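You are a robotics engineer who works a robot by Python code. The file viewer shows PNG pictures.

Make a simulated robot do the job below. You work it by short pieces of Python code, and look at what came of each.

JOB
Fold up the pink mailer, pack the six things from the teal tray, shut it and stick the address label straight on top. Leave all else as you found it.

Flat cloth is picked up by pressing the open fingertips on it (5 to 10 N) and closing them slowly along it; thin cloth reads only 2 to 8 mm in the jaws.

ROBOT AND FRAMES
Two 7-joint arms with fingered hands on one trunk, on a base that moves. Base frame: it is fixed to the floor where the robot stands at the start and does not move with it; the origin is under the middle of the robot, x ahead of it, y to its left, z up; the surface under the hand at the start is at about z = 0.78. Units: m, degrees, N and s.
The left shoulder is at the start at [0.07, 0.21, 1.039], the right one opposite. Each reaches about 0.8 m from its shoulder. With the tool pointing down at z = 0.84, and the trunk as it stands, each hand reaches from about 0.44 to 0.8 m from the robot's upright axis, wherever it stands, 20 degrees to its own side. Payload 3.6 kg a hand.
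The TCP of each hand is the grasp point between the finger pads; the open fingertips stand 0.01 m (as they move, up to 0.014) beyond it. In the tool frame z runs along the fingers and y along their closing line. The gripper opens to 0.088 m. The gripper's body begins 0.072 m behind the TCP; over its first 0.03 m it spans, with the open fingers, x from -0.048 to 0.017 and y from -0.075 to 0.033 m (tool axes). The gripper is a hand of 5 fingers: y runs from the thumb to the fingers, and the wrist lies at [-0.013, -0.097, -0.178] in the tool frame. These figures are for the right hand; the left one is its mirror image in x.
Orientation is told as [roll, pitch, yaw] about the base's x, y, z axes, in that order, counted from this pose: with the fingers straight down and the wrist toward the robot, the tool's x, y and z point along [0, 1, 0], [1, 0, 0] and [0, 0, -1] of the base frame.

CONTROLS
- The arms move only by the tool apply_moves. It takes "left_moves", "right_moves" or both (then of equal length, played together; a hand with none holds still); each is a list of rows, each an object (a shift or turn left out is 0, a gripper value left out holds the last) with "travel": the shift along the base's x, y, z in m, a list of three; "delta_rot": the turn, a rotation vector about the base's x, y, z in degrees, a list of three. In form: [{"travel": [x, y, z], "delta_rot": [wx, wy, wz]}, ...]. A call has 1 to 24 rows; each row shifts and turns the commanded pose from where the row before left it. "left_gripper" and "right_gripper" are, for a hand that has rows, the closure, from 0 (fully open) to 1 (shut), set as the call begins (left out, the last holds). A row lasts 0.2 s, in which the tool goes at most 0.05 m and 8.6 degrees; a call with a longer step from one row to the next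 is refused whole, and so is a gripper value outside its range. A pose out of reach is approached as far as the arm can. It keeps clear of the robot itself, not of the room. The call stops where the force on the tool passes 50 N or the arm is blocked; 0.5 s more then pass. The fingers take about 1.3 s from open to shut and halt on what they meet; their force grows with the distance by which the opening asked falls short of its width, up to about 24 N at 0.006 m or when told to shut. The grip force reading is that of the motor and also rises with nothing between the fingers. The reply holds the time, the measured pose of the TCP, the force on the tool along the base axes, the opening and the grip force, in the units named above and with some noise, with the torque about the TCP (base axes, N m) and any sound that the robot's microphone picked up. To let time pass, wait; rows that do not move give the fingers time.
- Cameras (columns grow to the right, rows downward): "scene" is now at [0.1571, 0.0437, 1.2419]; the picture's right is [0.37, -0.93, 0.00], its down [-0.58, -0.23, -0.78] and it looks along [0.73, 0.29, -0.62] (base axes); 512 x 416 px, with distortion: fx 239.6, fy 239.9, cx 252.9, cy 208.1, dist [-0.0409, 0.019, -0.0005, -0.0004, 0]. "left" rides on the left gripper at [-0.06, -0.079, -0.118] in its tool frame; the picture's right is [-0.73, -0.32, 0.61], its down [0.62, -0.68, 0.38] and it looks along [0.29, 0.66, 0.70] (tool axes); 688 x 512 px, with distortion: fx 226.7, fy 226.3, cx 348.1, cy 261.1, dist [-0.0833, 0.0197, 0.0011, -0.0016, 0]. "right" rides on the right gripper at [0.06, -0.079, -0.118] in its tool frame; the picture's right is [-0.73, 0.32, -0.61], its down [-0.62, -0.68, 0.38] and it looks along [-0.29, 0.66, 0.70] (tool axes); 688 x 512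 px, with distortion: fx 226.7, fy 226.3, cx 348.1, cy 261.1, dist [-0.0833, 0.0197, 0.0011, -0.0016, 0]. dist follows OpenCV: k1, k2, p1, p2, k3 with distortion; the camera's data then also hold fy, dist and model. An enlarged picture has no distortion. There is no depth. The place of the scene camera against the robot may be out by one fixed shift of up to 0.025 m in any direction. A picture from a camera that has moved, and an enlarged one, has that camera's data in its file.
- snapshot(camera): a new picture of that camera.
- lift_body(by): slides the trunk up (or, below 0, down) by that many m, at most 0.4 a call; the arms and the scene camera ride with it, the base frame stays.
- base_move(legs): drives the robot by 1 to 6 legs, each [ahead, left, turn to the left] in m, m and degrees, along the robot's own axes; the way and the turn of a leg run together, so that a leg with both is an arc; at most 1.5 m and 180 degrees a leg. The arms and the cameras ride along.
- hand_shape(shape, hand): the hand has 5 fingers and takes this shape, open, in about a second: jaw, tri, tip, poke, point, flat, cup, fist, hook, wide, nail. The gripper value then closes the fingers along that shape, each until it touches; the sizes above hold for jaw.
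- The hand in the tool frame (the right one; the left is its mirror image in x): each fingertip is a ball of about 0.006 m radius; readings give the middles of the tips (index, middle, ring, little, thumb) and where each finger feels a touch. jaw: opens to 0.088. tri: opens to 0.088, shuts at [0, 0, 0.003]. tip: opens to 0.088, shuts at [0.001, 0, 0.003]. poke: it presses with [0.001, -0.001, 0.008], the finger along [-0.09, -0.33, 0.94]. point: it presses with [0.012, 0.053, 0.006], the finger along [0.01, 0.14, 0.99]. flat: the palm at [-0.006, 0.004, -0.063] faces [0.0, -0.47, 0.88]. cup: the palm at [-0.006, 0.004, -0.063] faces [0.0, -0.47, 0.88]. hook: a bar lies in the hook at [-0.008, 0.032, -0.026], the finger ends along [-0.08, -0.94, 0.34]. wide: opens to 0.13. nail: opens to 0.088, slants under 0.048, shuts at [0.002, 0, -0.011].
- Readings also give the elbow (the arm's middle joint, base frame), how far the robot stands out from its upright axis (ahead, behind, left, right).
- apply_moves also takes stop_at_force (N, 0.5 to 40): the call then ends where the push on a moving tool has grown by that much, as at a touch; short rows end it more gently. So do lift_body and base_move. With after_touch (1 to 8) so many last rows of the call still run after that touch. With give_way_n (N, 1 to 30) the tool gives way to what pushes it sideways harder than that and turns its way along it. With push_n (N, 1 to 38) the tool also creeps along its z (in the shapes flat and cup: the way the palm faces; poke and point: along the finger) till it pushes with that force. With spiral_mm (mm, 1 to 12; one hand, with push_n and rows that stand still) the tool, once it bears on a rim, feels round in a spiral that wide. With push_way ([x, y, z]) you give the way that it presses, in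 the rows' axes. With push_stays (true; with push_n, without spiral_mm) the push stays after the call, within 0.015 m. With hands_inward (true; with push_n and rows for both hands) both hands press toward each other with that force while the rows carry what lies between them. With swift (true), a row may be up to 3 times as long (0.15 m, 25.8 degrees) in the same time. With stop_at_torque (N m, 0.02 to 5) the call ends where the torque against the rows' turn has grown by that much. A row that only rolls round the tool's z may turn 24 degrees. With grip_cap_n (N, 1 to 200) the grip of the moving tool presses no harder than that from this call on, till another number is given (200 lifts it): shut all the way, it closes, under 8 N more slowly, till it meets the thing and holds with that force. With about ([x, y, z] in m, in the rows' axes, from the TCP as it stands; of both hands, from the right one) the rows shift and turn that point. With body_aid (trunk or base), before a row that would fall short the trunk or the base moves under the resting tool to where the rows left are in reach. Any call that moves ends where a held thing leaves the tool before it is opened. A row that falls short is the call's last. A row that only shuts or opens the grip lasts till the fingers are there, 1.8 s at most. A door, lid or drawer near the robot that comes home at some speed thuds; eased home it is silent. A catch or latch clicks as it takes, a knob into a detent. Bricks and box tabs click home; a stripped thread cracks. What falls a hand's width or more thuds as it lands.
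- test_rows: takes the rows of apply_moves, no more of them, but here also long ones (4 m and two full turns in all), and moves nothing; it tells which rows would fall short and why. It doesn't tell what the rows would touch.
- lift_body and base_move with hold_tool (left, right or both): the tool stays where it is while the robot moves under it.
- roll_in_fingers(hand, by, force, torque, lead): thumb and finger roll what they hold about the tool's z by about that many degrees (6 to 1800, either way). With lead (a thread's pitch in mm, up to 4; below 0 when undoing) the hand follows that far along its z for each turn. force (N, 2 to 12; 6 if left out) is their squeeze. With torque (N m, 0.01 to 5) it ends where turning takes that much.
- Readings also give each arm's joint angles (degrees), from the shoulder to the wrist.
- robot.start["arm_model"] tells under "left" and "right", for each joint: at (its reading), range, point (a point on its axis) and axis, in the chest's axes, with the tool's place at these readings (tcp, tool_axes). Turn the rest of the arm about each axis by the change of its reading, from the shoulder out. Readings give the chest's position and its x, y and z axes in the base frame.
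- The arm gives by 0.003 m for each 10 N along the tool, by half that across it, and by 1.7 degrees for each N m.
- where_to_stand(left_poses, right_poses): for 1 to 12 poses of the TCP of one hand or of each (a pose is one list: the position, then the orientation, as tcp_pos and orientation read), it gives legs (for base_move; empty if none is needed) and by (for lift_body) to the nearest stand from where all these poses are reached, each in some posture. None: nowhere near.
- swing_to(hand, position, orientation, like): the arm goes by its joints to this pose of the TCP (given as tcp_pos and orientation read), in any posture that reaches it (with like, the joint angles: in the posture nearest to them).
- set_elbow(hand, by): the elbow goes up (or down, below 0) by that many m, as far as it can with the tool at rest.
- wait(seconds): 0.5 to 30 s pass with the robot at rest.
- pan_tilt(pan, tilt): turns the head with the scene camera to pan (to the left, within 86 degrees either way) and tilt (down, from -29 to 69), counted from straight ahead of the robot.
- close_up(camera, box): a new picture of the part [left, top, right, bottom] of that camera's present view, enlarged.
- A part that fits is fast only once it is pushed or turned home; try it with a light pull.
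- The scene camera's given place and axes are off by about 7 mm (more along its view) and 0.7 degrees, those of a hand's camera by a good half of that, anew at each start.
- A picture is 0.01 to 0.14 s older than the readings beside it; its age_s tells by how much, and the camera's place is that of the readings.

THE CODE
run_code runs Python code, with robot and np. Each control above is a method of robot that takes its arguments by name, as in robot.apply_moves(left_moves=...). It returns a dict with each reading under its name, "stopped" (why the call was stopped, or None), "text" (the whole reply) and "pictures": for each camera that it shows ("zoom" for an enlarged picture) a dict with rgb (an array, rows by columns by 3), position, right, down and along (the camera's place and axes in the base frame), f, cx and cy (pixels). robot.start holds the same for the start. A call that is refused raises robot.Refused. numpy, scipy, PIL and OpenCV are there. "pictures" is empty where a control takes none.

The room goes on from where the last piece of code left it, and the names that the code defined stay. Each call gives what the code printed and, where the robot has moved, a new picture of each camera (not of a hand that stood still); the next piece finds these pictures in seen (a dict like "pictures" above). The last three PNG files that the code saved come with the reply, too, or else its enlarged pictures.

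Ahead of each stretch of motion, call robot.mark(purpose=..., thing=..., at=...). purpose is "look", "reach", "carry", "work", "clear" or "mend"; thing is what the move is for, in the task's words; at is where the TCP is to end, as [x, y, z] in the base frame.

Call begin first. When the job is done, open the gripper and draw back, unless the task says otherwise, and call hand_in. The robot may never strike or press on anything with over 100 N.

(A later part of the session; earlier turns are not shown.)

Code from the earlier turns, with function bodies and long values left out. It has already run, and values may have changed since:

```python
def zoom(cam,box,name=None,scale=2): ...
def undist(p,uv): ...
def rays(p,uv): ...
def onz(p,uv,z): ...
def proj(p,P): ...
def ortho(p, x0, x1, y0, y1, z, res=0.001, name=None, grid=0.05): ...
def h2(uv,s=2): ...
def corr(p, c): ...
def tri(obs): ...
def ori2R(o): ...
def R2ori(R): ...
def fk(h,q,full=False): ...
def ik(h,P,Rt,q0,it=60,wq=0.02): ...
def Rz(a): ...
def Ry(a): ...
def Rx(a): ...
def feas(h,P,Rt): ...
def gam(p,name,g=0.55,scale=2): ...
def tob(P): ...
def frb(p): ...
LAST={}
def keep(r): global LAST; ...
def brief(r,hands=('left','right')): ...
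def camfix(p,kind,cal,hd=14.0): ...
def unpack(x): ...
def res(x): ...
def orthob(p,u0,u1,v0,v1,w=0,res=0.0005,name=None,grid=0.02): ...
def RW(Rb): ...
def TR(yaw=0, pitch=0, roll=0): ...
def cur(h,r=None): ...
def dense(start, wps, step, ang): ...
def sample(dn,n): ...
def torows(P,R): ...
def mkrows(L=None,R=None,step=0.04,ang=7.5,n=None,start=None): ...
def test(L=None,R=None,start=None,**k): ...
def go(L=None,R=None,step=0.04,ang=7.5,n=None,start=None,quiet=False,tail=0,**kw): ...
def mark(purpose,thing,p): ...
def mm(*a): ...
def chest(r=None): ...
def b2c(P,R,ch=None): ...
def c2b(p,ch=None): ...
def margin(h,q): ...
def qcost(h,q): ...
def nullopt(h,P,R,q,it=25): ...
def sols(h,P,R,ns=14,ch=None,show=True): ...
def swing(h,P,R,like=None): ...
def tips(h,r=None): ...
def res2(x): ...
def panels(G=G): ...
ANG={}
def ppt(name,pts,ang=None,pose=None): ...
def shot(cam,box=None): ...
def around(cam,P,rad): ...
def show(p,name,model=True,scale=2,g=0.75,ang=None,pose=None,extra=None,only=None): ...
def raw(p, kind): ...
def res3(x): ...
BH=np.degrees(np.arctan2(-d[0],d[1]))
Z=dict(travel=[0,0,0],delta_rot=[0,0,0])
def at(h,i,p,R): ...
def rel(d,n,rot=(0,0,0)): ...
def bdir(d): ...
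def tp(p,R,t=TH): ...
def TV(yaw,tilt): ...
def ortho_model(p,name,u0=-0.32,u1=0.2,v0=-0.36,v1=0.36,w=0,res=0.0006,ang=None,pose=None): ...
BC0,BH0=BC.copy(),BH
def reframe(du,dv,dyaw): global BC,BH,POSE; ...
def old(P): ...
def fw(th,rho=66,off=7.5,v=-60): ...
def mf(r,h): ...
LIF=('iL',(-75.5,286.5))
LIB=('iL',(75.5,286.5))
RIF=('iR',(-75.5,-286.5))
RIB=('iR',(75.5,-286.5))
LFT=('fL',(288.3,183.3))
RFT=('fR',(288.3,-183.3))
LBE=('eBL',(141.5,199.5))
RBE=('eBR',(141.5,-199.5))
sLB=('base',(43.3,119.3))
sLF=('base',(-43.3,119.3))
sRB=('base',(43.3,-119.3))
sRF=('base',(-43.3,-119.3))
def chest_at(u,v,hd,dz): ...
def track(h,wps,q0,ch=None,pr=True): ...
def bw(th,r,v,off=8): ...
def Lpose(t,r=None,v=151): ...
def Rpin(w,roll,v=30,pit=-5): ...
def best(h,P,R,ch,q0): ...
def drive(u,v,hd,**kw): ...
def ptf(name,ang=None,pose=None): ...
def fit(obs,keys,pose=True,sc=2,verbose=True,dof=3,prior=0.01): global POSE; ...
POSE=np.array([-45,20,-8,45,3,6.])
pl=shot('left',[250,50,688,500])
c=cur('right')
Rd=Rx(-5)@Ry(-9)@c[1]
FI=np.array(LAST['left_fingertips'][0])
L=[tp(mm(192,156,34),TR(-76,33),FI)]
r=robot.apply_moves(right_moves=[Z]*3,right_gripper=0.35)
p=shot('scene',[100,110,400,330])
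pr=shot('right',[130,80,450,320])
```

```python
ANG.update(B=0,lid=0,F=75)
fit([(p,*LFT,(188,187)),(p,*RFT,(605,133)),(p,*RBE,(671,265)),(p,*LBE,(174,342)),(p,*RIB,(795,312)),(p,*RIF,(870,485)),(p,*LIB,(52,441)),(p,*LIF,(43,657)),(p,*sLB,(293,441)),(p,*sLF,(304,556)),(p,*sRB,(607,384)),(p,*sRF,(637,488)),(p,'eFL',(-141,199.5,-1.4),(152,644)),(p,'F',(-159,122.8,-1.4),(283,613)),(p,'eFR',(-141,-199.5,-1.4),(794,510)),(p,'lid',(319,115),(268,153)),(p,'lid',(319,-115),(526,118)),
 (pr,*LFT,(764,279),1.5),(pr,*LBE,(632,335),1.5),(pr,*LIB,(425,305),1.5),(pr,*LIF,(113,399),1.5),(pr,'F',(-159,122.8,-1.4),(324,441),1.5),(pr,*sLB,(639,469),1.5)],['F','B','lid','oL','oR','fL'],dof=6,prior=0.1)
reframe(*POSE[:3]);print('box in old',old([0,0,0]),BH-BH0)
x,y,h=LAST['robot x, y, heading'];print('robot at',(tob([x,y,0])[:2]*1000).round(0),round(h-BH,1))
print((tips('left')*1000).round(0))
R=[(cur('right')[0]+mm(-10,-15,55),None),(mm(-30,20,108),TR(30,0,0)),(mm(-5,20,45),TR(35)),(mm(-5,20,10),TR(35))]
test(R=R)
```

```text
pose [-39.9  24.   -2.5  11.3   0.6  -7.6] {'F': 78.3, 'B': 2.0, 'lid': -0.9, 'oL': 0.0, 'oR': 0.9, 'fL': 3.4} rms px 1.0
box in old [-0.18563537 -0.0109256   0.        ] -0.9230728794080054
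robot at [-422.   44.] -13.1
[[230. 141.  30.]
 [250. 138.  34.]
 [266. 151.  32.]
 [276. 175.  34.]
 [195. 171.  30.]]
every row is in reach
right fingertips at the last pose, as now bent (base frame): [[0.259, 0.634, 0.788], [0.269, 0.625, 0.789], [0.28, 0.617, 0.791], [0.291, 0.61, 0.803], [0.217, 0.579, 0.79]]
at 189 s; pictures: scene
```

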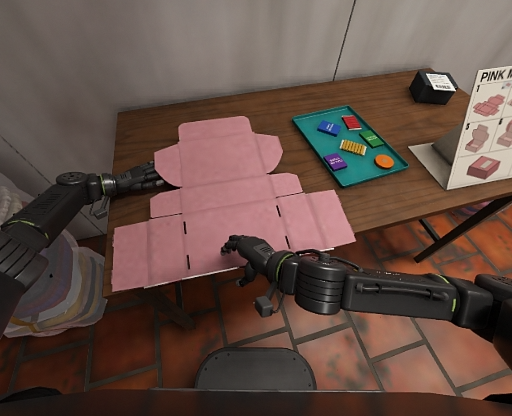

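```python
ANG.update(B=12,lid=5,oL=0,oR=0,fL=5)
mark("reach","pink mailer (hold the floor panel down)",mm(-5,20,10))
R=[(cur('right')[0]+mm(-10,-15,55),None),(mm(-30,20,108),TR(30,0,0)),(mm(-5,20,45),TR(35)),(mm(-5,20,10),TR(35),0.2)]
r=go(R=R,right_gripper=0.0,quiet=True)
r=robot.apply_moves(right_moves=[Z]*4,push_n=20,push_stays=True);brief(r);print(mf(r,'left'))
FI=mm(-9.8,80.8,-20.8)
def Lp(t,r=157,v=151,pit=None,yaw=None):
    return tp(bw(t,r,v,0),TR(yaw or np.interp(t,[12,35],[-74,-87]),pit if pit is not None else np.interp(t,[12,45],[33,15])),FI)
L=[Lp(20,154,146),Lp(30),Lp(42),Lp(55),Lp(68),Lp(80)]
test(L=L)
p=shot('scene',[100,70,400,330]);show(p,'b.png',extra=tips('left'))
```

```text
t 193.2 stopped: None base [-0.1697, 0.5264, 1.0]
  left uvw [219.5 198.  -27.4] ori [0.1, -32.8, -59.2] F [ 1.2  0.3 -1.6] open 0.0 grip 0.0 q [43.0, 39.5, -48.6, 37.6, 140.4, -64.1, -106.3]
  right uvw [-4.4 22.2  7.8] ori [-0.4, -1.4, 48.9] F [-1.4 -2.7 19.3] open 0.087 grip 0.0 q [62.2, 21.8, -95.4, 110.1, 30.1, -58.6, 52.6]
    left_mean force : [0.4, 0.76, -1.96]
    left_touch : [[-0.0113, 0.0552, -0.0468], None, None, None, None]
    right_mean force : [-0.3, -2.48, 13.12]
    right_still pressing with : 20
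    right_touch : [None, [-0.0069, 0.051, 0.0082], None, None, [-0.0002, -0.0508, 0.0059]]
    right joints allow a turn about the tool's z of : [30.0, -140.0]
[ 0.57  0.64 -1.96]
every row is in reach
left fingertips at the last pose, as now bent (base frame): [[0.32, 0.762, 0.933], [0.34, 0.757, 0.934], [0.356, 0.771, 0.936], [0.367, 0.795, 0.943], [0.285, 0.79, 0.945]]
at 193 s; pictures: scene, right, b.png
```

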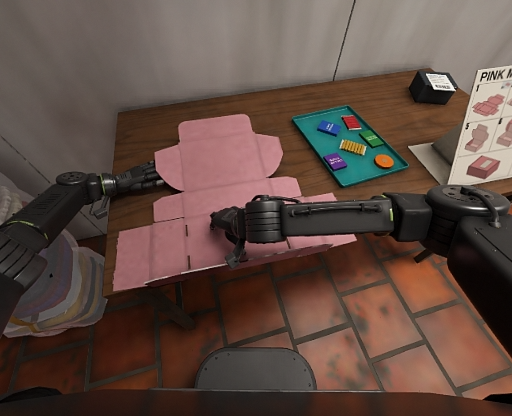

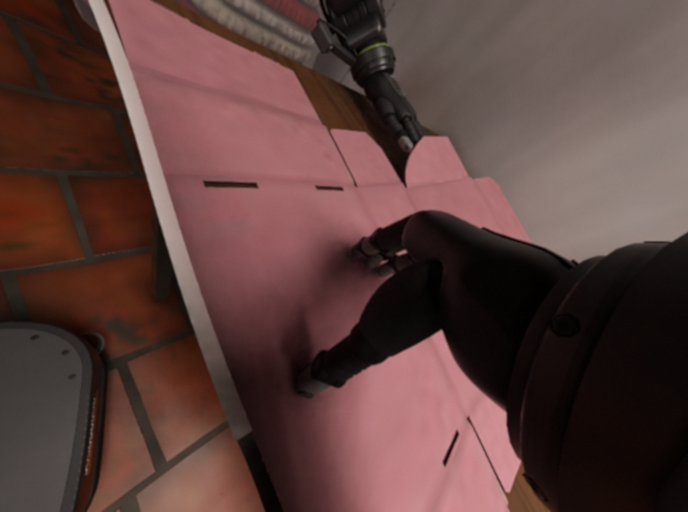

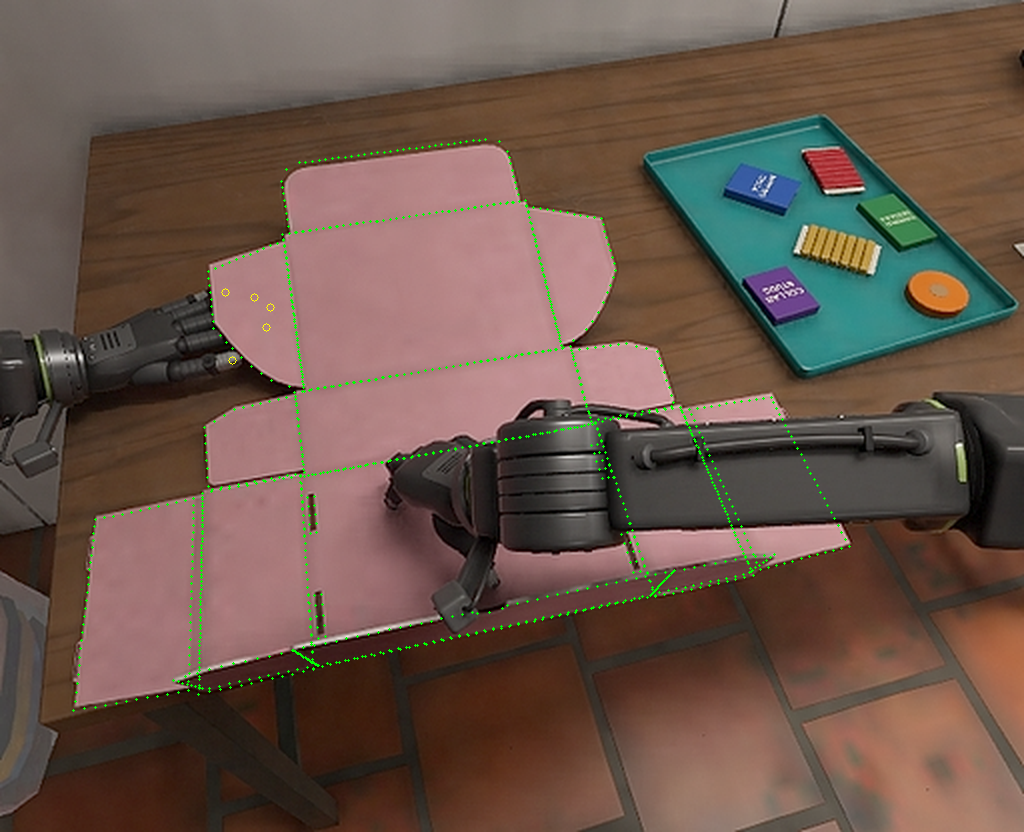

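```python
mark("work","pink mailer (fold the back wall up)",L[-1][0])
r=go(L=L,step=0.018,tail=3);print(mf(r,'left'))
ANG.update(B=74,lid=10,fL=8)
p=shot('scene',[100,70,400,330]);show(p,'b.png',extra=tips('left'))
pl=shot('left');show(pl,'a.png',scale=1.5)
```

```text
t 196.5 stopped: None base [-0.1698, 0.5264, 1.0]
  left uvw [114.  225.7 112.1] ori [-0.3, -14.9, -72.8] F [ 1.6  0.3 -1.1] open 0.0 grip 0.0 q [50.0, 72.1, -58.6, 91.7, 127.9, -60.1, -73.6]
    left_mean force : [1.16, 0.73, -0.58]
    left_touch : [[-0.0133, 0.0866, -0.0222], None, None, None, None]
    right_mean force : [-1.11, -4.07, 21.39]
    right_still pressing with : 20
    right_touch : [None, [-0.0067, 0.0527, 0.0103], None, None, [-0.0004, -0.0494, 0.0061]]
    left joints allow a turn about the tool's z of : [30.0, -40.0]
[ 1.3   0.43 -0.58]
at 197 s; pictures: scene, left, b.png, a.png
```

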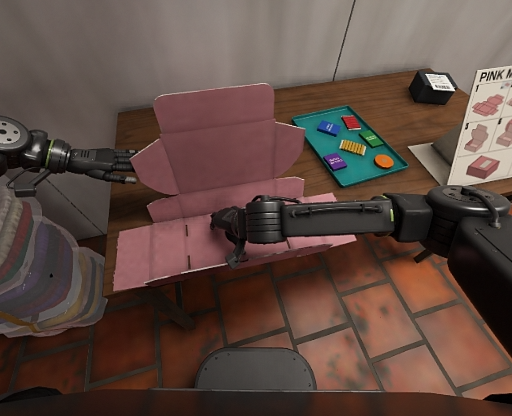

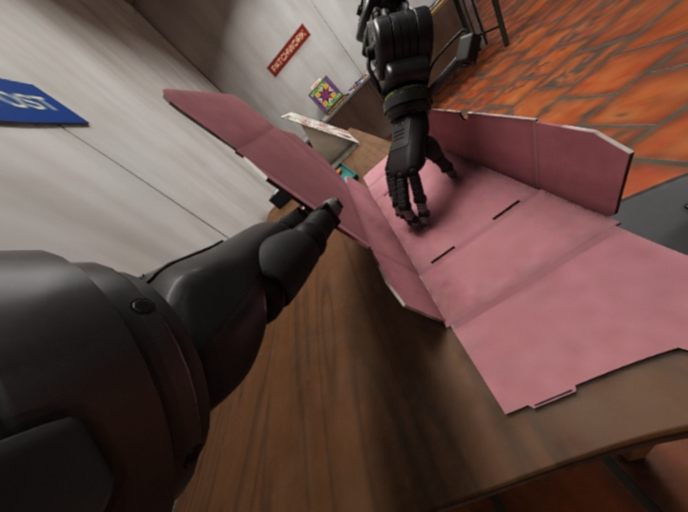

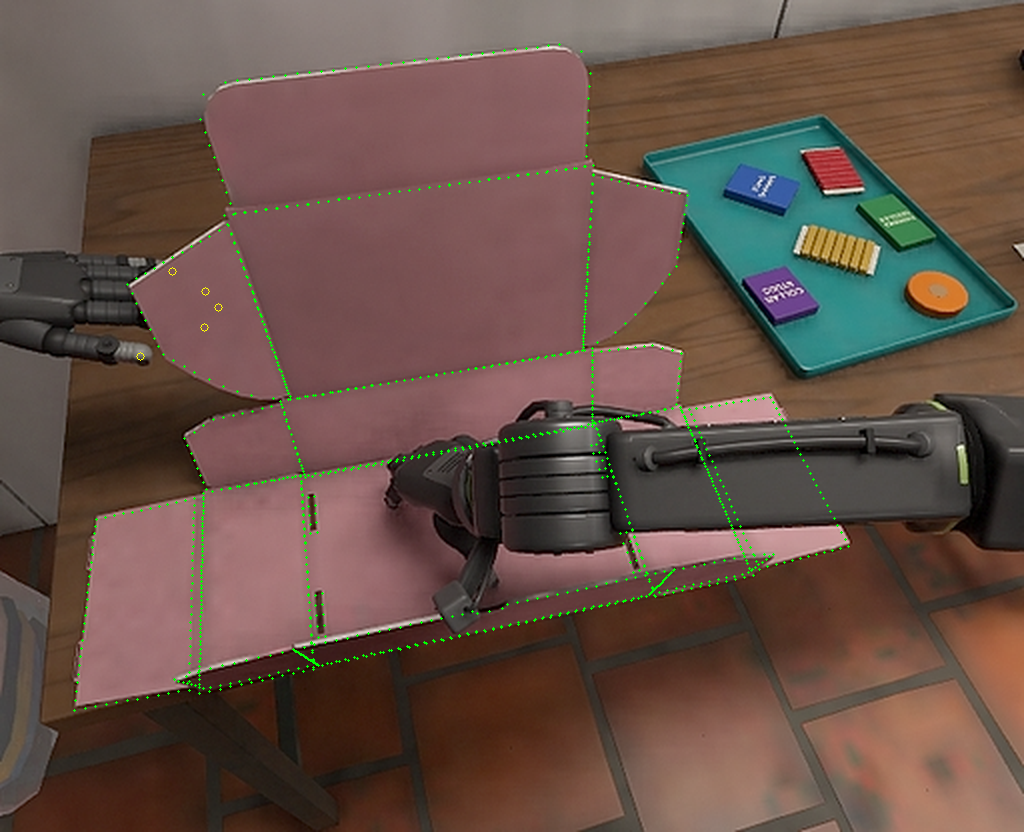

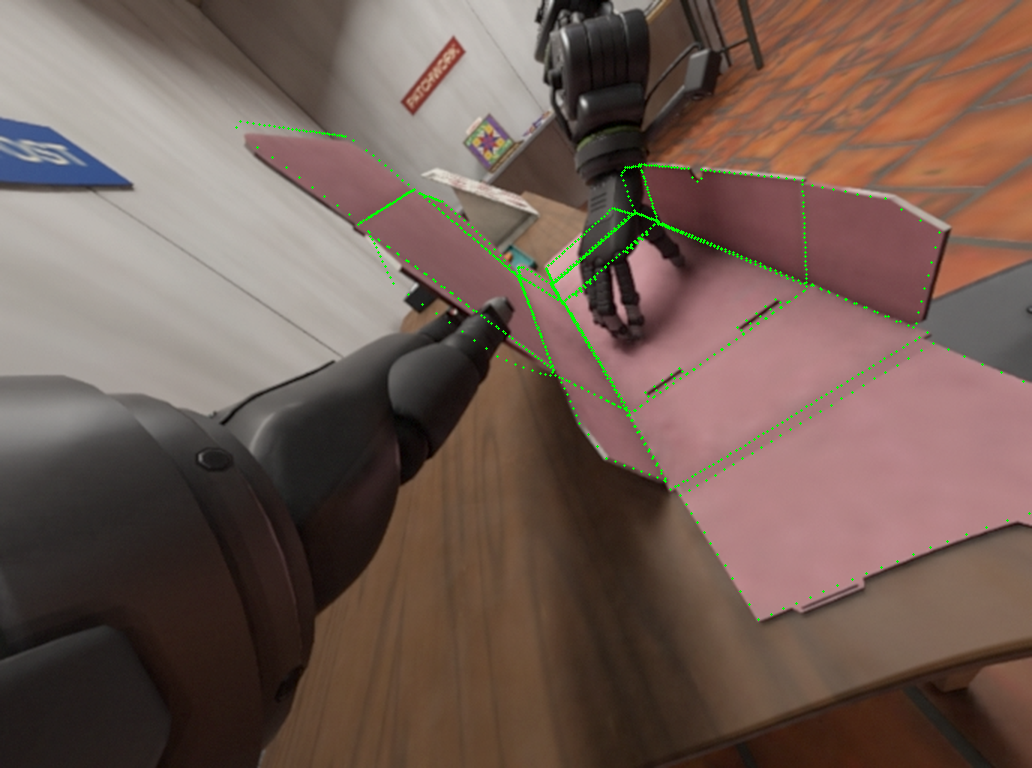

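```python
mark("work","pink mailer (ease the lid back)",Lp(38)[0])
r=go(L=[Lp(66,pit=15),Lp(52,pit=15),Lp(38,pit=17)],step=0.025,tail=3,quiet=True);print(mf(r,'left'))
mark("reach","pink mailer (hold the right side flap down)",mm(6,-256,10))
R=[(cur('right')[0]+mm(0,-10,30),None),(mm(0,-215,45),TR(25)),(mm(6,-256,22),TR(25)),(mm(6,-256,8.5),TR(25),0.2)]
test(R=R)
r=go(R=R,quiet=True)
r=robot.apply_moves(right_moves=[Z]*4,push_n=30,push_stays=True);brief(r);print(mf(r,'left'))
ANG.update(B=36,lid=2,fL=2)
p=shot('scene',[100,70,400,330]);show(p,'b.png',extra=tips('left'))
```

```text
[ 0.46  0.53 -0.59]
every row is in reach
right fingertips at the last pose, as now bent (base frame): [[0.353, 0.376, 0.78], [0.363, 0.365, 0.779], [0.371, 0.354, 0.782], [0.378, 0.343, 0.798], [0.28, 0.31, 0.784]]
t 204.4 stopped: None base [-0.1698, 0.5264, 1.0]
  left uvw [211.7 222.7  53. ] ori [0.4, -17.5, -73.3] F [0.9 1.  0.2] open 0.0 grip 0.0 q [57.1, 48.0, -59.3, 49.5, 126.1, -73.2, -90.7]
  right uvw [   5.9 -253.8    8.6] ori [-0.1, -1.2, 39.9] F [-5.4  1.  28.5] open 0.0872 grip 0.0 q [68.0, 60.7, -96.9, 109.2, 54.7, -33.1, 24.1]
    left_mean force : [0.28, 0.27, -0.43]
    left_touch : [[-0.0158, 0.0643, -0.0573], None, None, None, None]
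    right_mean force : [-6.14, -0.08, 26.02]
    right_still pressing with : 30
    right_touch : [None, [-0.0083, 0.052, 0.0096], None, None, [0.0003, -0.0511, 0.0076]]
    right joints allow a turn about the tool's z of : [60.0, -10.0]
[ 0.34  0.19 -0.43]
at 205 s; pictures: scene, right, left, b.png
```

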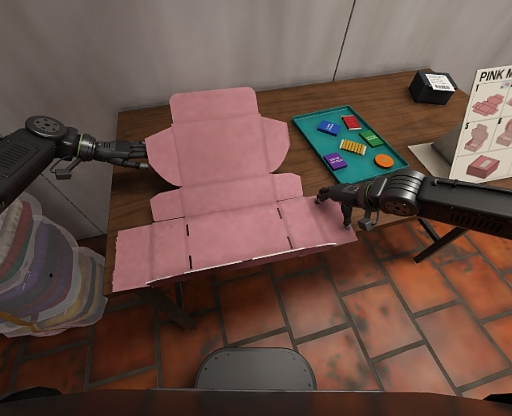

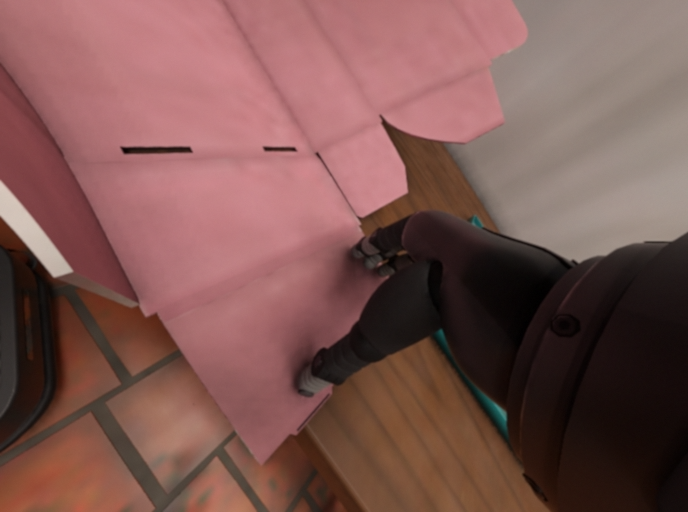

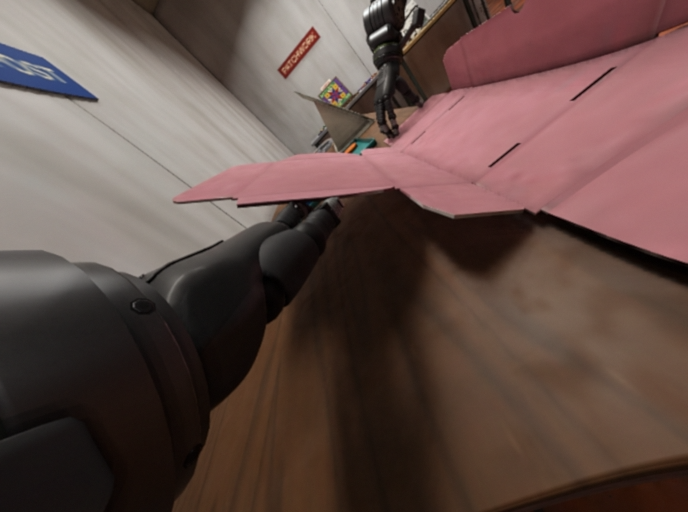

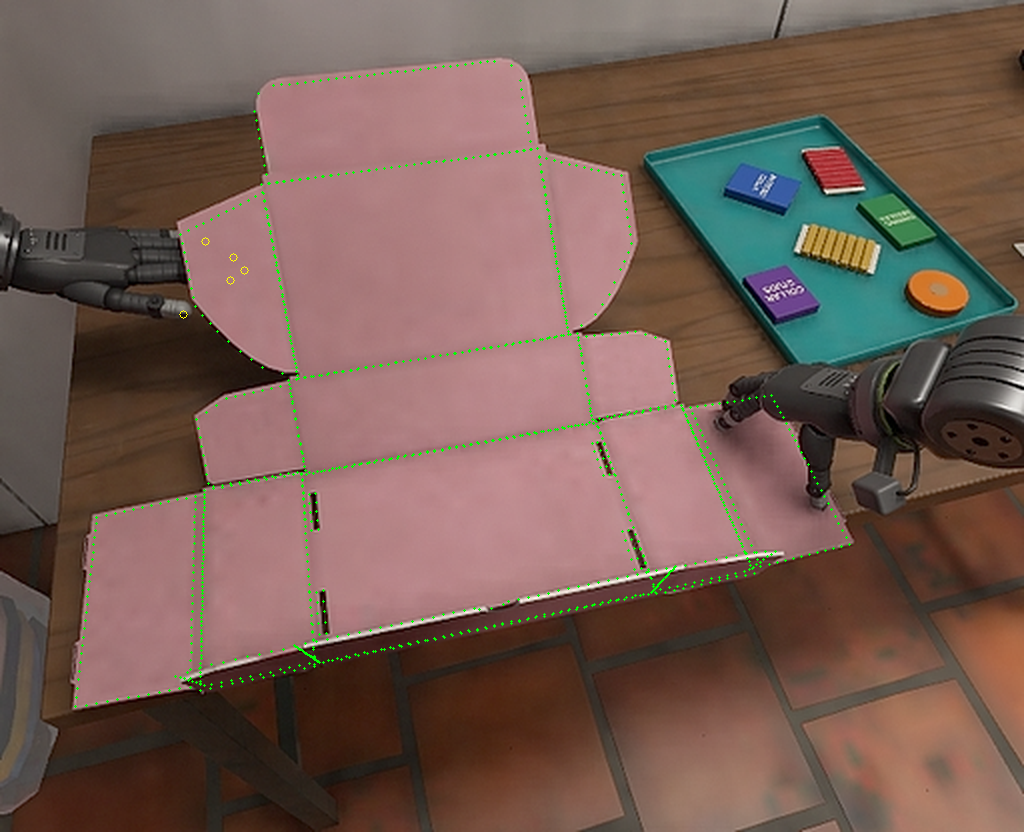

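```python
L=[Lp(t,pit=15) for t in (52,66,80,92,104,116)]
test(L=L+[Lp(t,pit=15) for t in (128,140,150)])
mark("work","pink mailer (bend the back wall past upright)",Lp(146,pit=15)[0])
r=go(L=L,step=0.02,tail=3);print(mf(r,'left'))
ANG.update(B=110,lid=10,fL=12)
p=shot('scene',[60,50,420,340]);show(p,'b.png',extra=tips('left'))
pl=shot('left');show(pl,'a.png',scale=1.5)
```

```text
every row is in reach
left fingertips at the last pose, as now bent (base frame): [[0.163, 0.717, 0.866], [0.185, 0.715, 0.858], [0.199, 0.729, 0.859], [0.211, 0.752, 0.866], [0.128, 0.747, 0.869]]
t 208.1 stopped: None base [-0.1698, 0.5264, 1.0]
  left uvw [ 17.1 225.4 100.7] ori [-0.1, -14.7, -72.7] F [2.2 0.5 0.2] open 0.0 grip 0.1 q [39.0, 87.4, -60.1, 113.9, 132.7, -44.8, -76.5]
    left_mean force : [1.12, 0.81, -0.21]
    left_touch : [[-0.0135, 0.0853, -0.0197], None, None, None, None]
    right_mean force : [-5.02, -1.98, 29.17]
    right_still pressing with : 30
    right_touch : [None, [-0.0075, 0.0536, 0.0086], None, None, [0.0029, -0.0505, 0.0058]]
    left joints allow a turn about the tool's z of : [50.0, -30.0]
[ 1.28  0.51 -0.21]
at 210 s; pictures: scene, right, left, b.png, a.png
```

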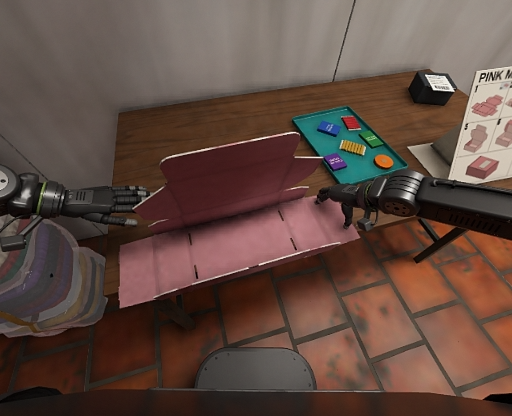

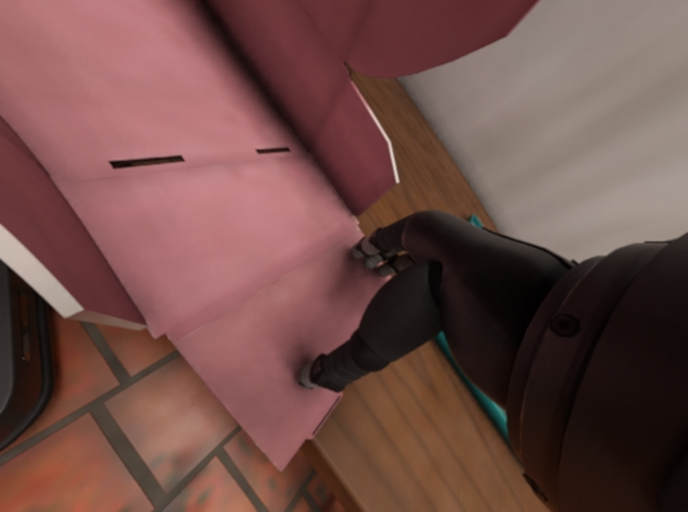

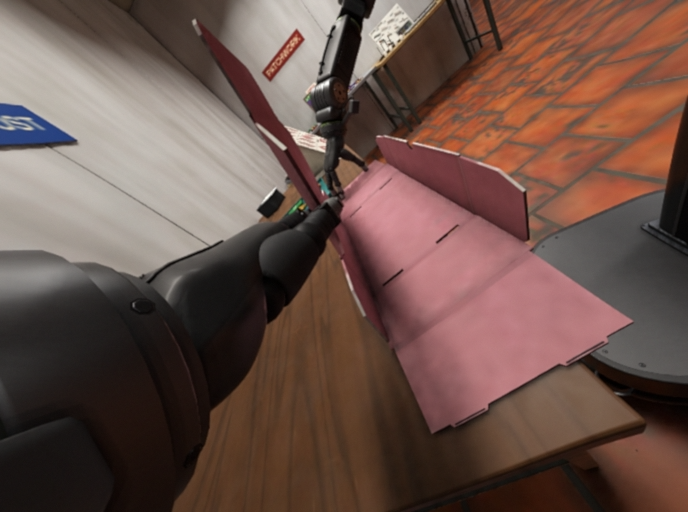

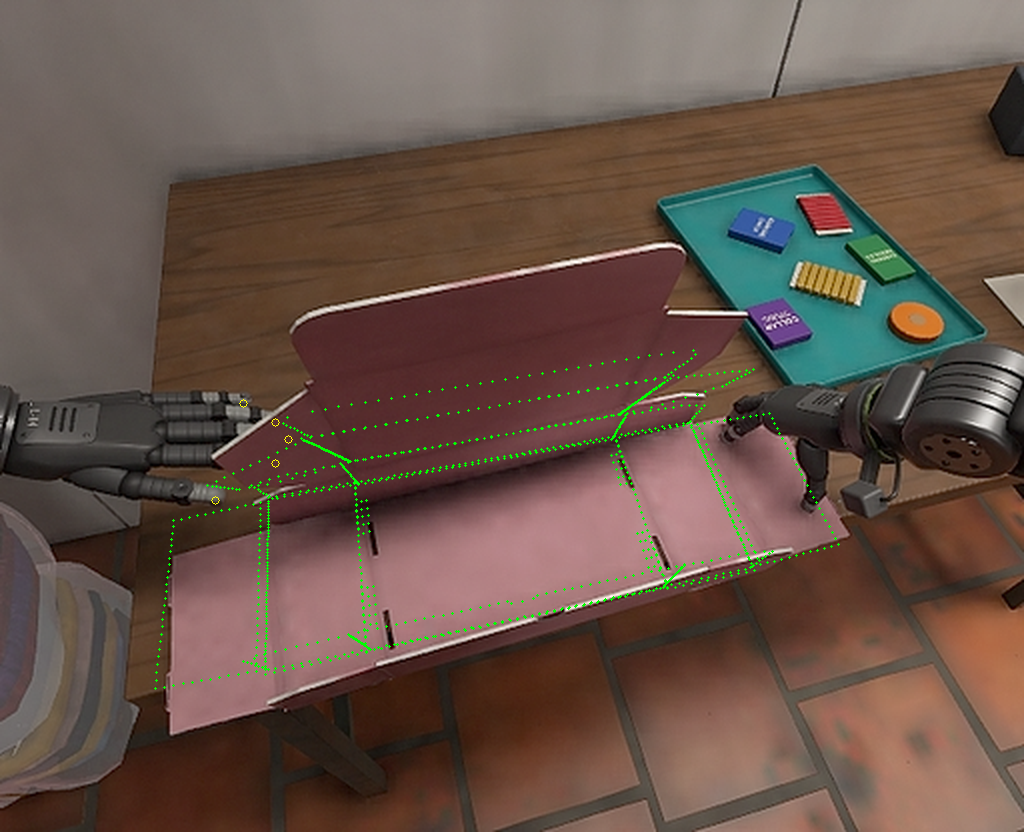

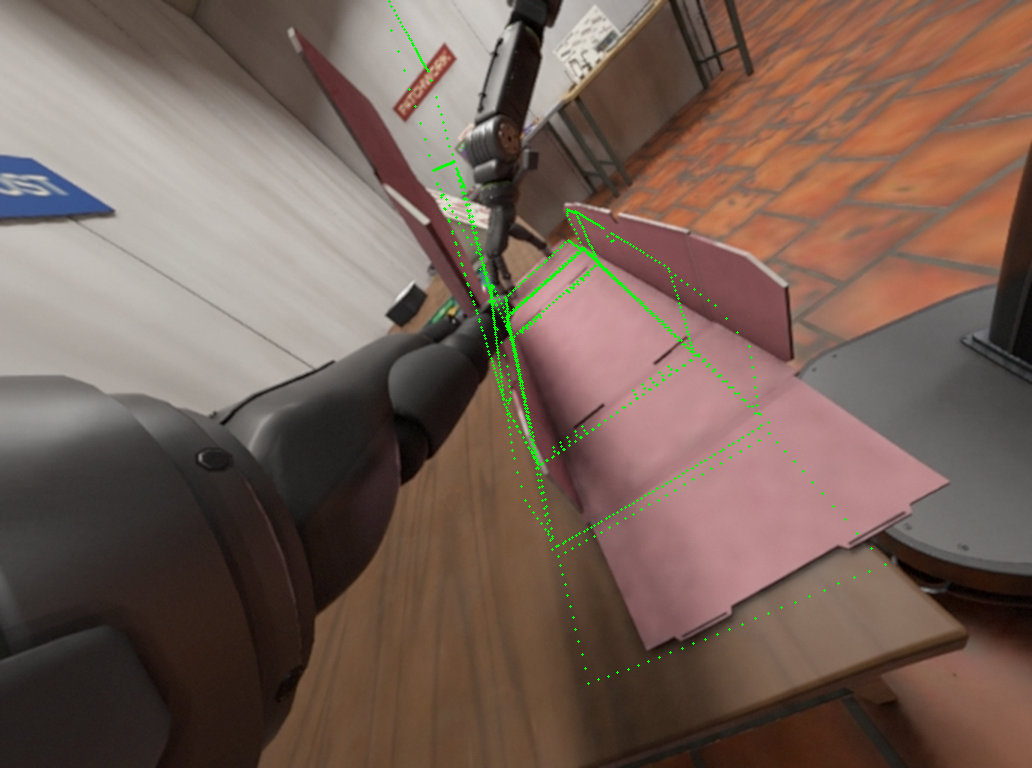

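```python
ANG.update(B=100,lid=10,fL=12,F=77)
fit([(p,*LFT,(214,457)),(p,*RFT,(746,314)),(p,*RIF,(849,534)),(p,*LIB,(174,556)),(p,*LIF,(170,734)),(p,*sLB,(373,538)),(p,*sLF,(389,629)),(p,*sRF,(661,553)),(p,'eFL',(-141,199.5,-1.4),(270,704)),(p,'F',(-159,122.8,-1.4),(377,662)),(p,'eFR',(-141,-199.5,-1.4),(791,551)),(p,'eBL',(141.5,199.5,-1.4),(254,502)),(p,'eBR',(141.5,-199.5,-1.4),(704,396)),(p,'lid',(319,115,-1.4),(307,383)),
 (pl,*LIB,(648,648),1.5),(pl,*LIF,(949,482),1.5),(pl,*sLB,(589,417),1.5),(pl,*sLF,(671,352),1.5),(pl,*LFT,(426,221),1.5),(pl,'lid',(319,115,-1.4),(385,184),1.5)],['F','B','lid','fL'],dof=3,prior=0.02)
reframe(*POSE[:3]);print('box in old',old([0,0,0]),BH-BH0)
print((tips('left')*1000).round(0),(tips('right')*1000).round(0))
```

```text
pose [-16.5  -9.8   4.5] {'F': 79.2, 'B': 100.5, 'lid': 5.4, 'fL': 13.4} rms px 1.59
box in old [-0.20233574 -0.02042884  0.        ] 3.593887425289074
[[ 41. 159. 141.]
 [ 61. 149. 140.]
 [ 79. 157. 141.]
 [ 96. 176. 148.]
 [ 16. 197. 149.]] [[  49. -224.    6.]
 [  55. -237.    5.]
 [  59. -250.    8.]
 [  60. -263.   24.]
 [ -41. -263.    6.]]
at 210 s; pictures: none, as the robot has not moved
```

```python
r=robot.apply_moves(right_moves=[Z]*3,push_n=37,push_stays=True);keep(r)
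L=[Lp(t,r_,v_,pit=15,yaw=-90) for t,r_,v_ in ((112,146,154),(122,142,150),(132,138,148),(142,135,148))]
test(L=L)
r=go(L=L,step=0.014,tail=3);print(mf(r,'left'))
ANG.update(B=137,lid=8,fL=13)
p=shot('scene',[60,100,420,390]);show(p,'b.png',extra=tips('left'))
pl=shot('left');show(pl,'a.png',scale=1.5)
pr=shot('right');show(pr,'c.png',scale=1.5)
```

```text
every row is in reach
left fingertips at the last pose, as now bent (base frame): [[0.169, 0.702, 0.861], [0.191, 0.7, 0.86], [0.205, 0.714, 0.861], [0.216, 0.738, 0.868], [0.133, 0.73, 0.871]]
t 216.1 stopped: None base [-0.1697, 0.5263, 1.0]
  left uvw [-16.5 219.1  40.9] ori [0.1, -15.5, -71.6] F [ 1.2 -0.5  1.8] open 0.0003 grip 0.1 q [29.6, 89.7, -67.8, 122.9, 134.3, -27.7, -86.5]
    left_mean force : [-0.84, 3.37, 2.76]
    left_touch : [[-0.0132, 0.0805, -0.0171], None, None, None, None]
    right_mean force : [-2.22, -1.73, 37.31]
    right_still pressing with : 37
    right_touch : [None, [-0.0084, 0.0521, 0.0102], None, None, [0.0034, -0.0524, 0.0076]]
    left joints allow a turn about the tool's z of : [190.0, -20.0]
[0.28 3.46 2.76]
at 219 s; pictures: scene, left, b.png, a.png, c.png
```

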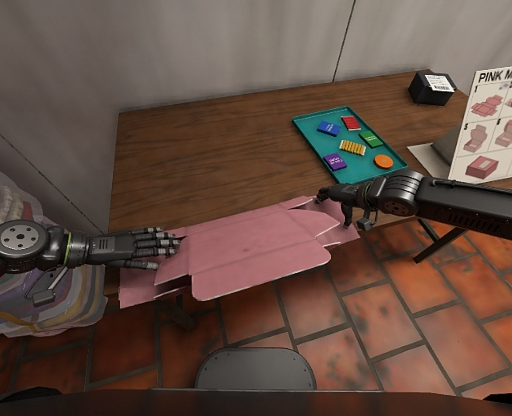

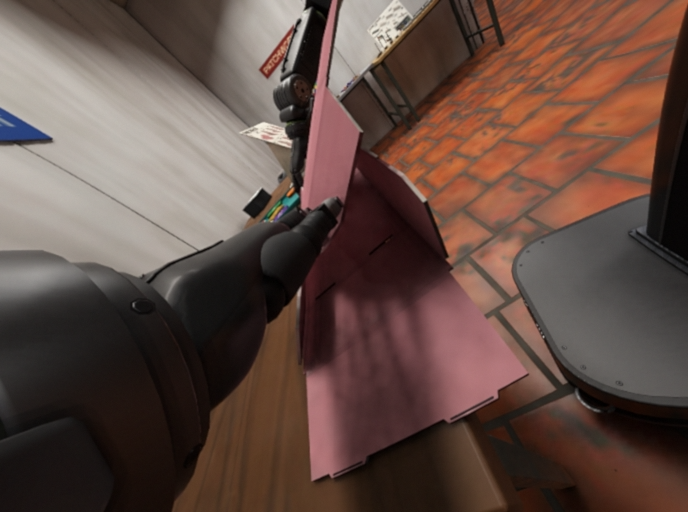

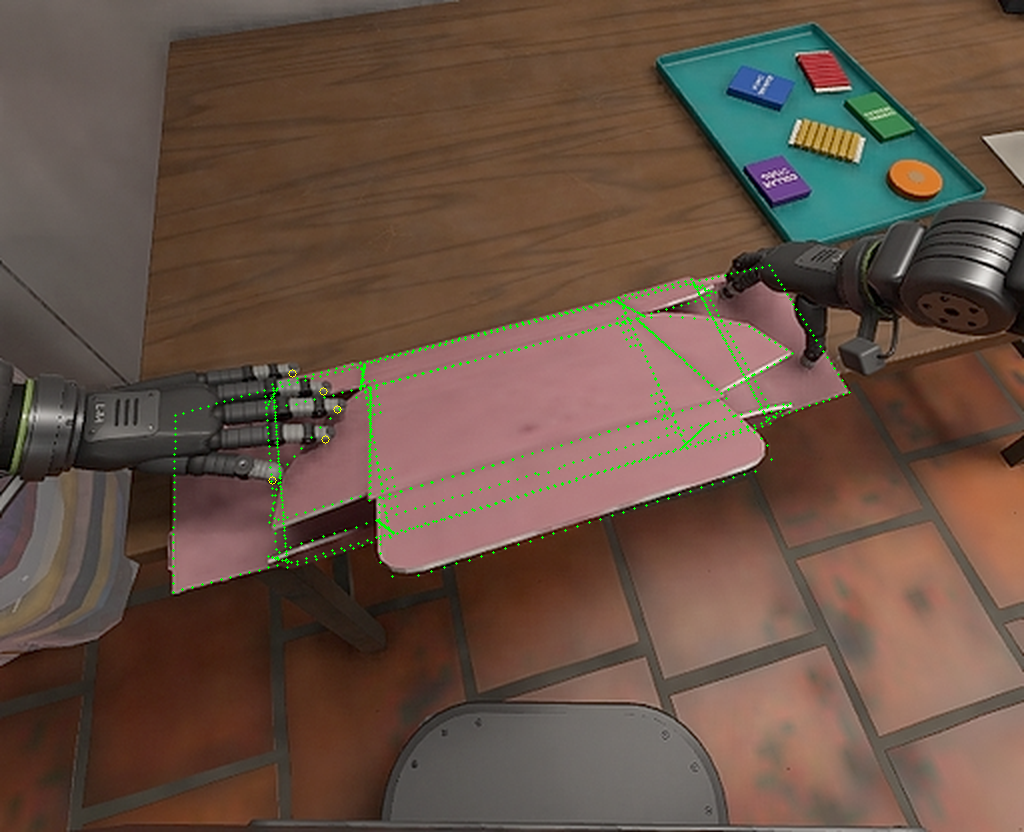

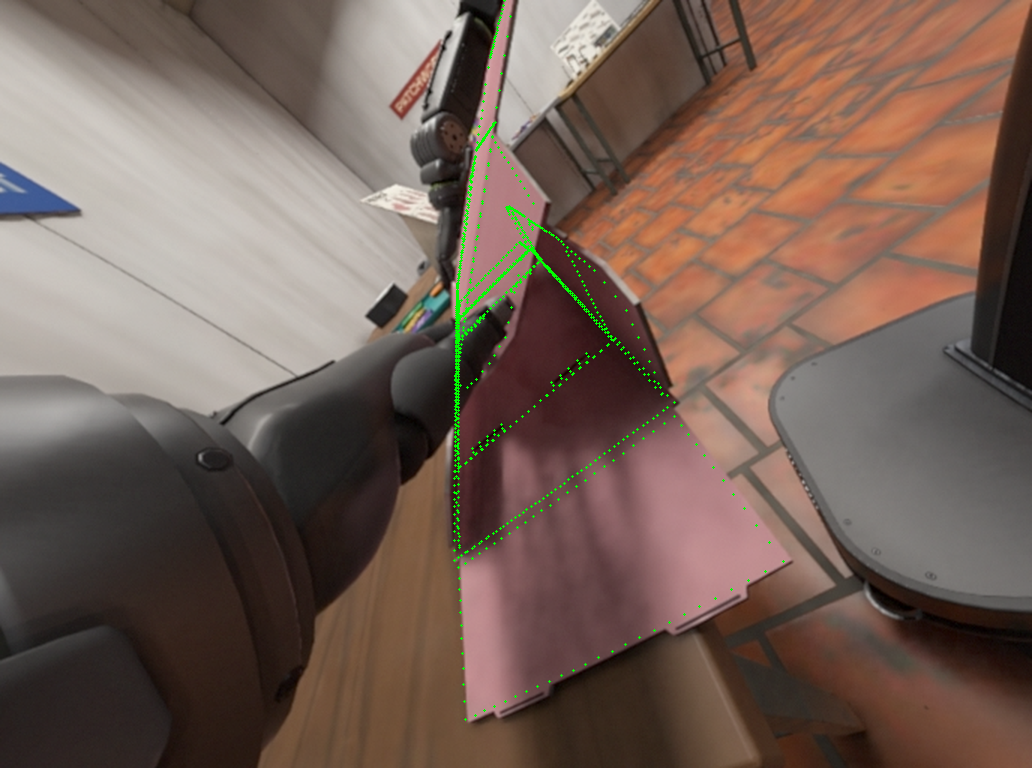

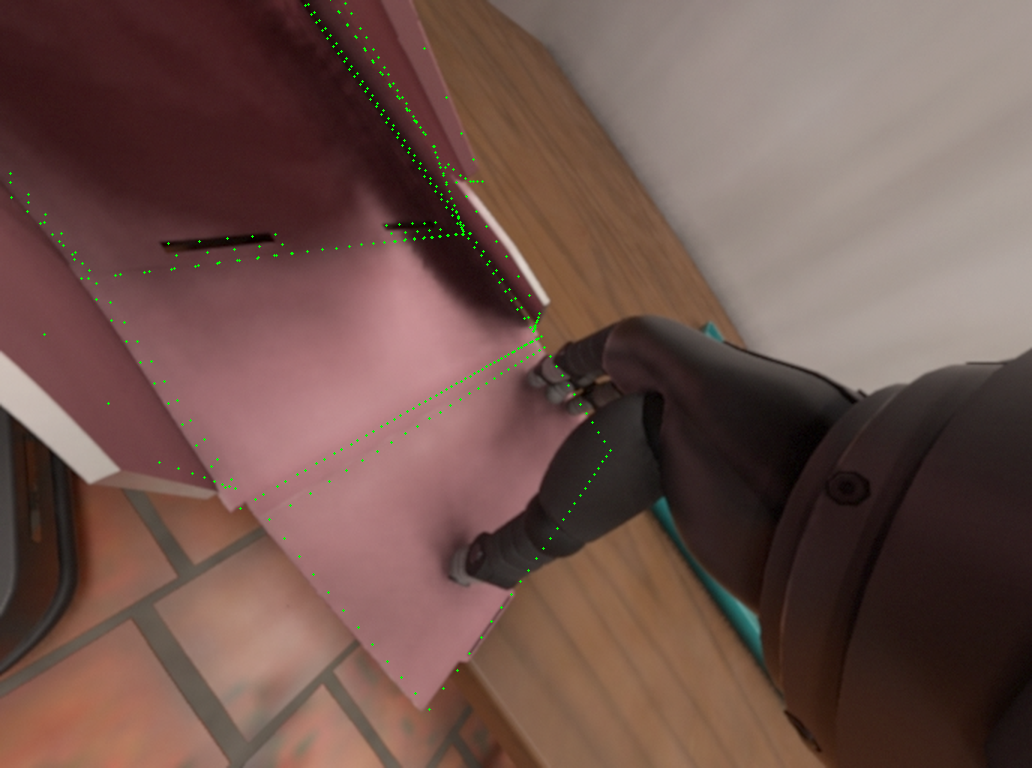

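```python
mark("clear","pink mailer (let the back wall spring back)",Lp(62,150,175,pit=15,yaw=-85)[0])
L=[Lp(t,r_,v_,pit=15,yaw=y) for t,r_,v_,y in ((130,140,150,-90),(115,148,152,-90),(100,152,153,-88),(85,155,155,-85),(72,155,165,-82),(68,150,215,-80))]
r=go(L=L,step=0.022);
r=robot.apply_moves(right_moves=[Z]*3,push_n=10,push_stays=True);keep(r)
ANG.update(B=72,lid=3,fL=10)
p=shot('scene',[60,50,420,340]);show(p,'b.png',extra=tips('left'))
pl=shot('left');show(pl,'a.png',scale=1.5)
```

```text
t 223.5 stopped: None base [-0.1698, 0.5264, 1.0]
  left uvw [137.9 285.7  93.8] ori [-0.1, -14.7, -61.4] F [ 0.4  1.  -0.2] open 0.0003 grip 0.0 q [37.5, 82.2, -54.2, 95.1, 134.7, -49.7, -77.1]
    right_still pressing with : 37
    right_touch : [None, [-0.008, 0.0533, 0.0109], None, None, [0.0028, -0.0526, 0.0068]]
    left joints allow a turn about the tool's z of : [40.0, -30.0]
at 225 s; pictures: scene, left, b.png, a.png
```

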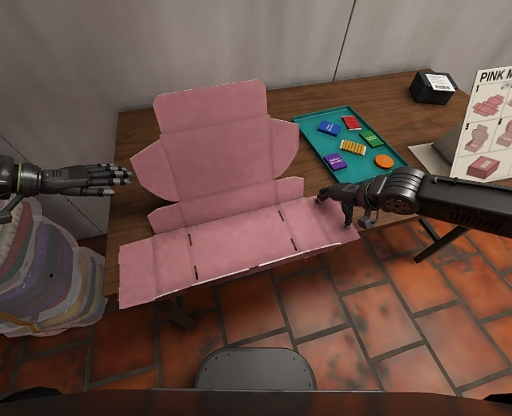

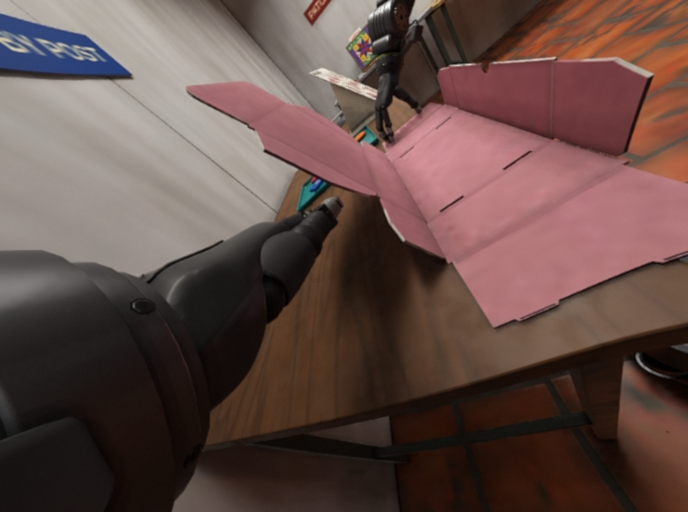

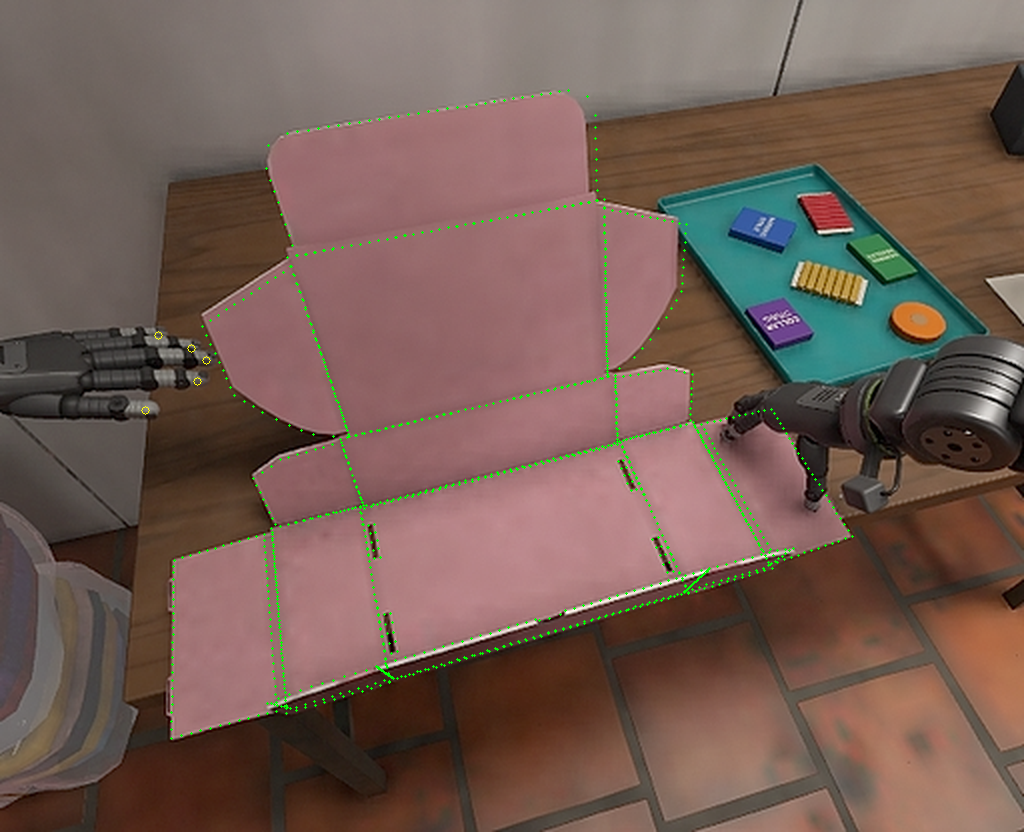

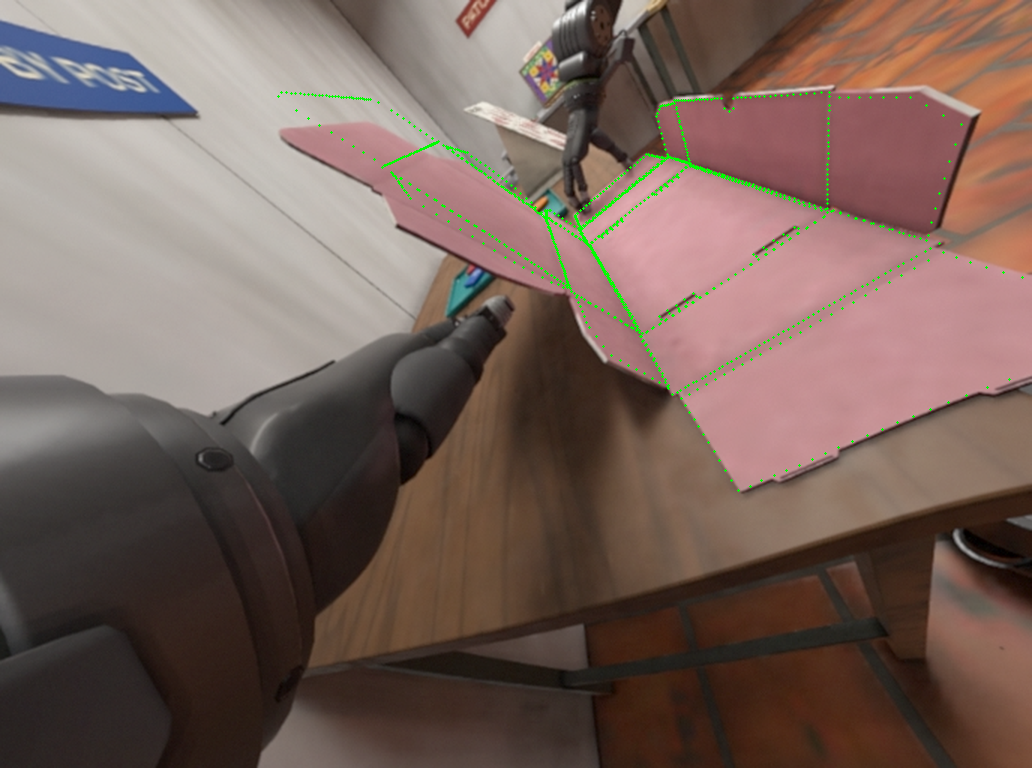

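```python
mark("reach","pink mailer (left ears)",mm(60,260,100))
r=go(R=[(cur('right')[0]+mm(-10,0,25),None)],n=2,quiet=True)
r=robot.lift_body(by=0.08);keep(r)
r=drive(-470,0,0)
r=robot.hand_shape(shape='poke',hand='left');brief(r);print(r['left_fingertips'])
p=shot('scene',[100,40,420,320]);show(p,'b.png',extra=tips('left'))
show(around('right',cur('left')[0]+mm(0,0,50),70),'a.png',model=False,scale=1.5,extra=tips('left'))
```

```text
robot at [-471.    1.] -0.0 None
t 230.6 stopped: None base [-0.2095, 0.4237, 18.6]
  left uvw [-12.3 352.9 171.9] ori [-0.3, -14.5, -44.0] F [-0.1  0.   0.2] open 0.0003 grip 0.0 q [42.1, 82.9, -59.3, 95.3, 135.9, -49.2, -77.8]
  right uvw [   3.6 -198.2  106.1] ori [0.5, 1.8, 56.9] F [-0.1  0.  -0.7] open 0.0824 grip 0.1 q [70.9, 62.7, -96.7, 113.3, 58.0, -38.5, 23.9]
[[-0.0023, 0.0055, 0.0035], [0.008, -0.003, -0.0376], [0.0204, -0.0057, -0.0407], [0.0327, -0.0071, -0.0468], [-0.0103, 0.0006, -0.0332]]
at 231 s; pictures: scene, right, left, b.png, a.png
```

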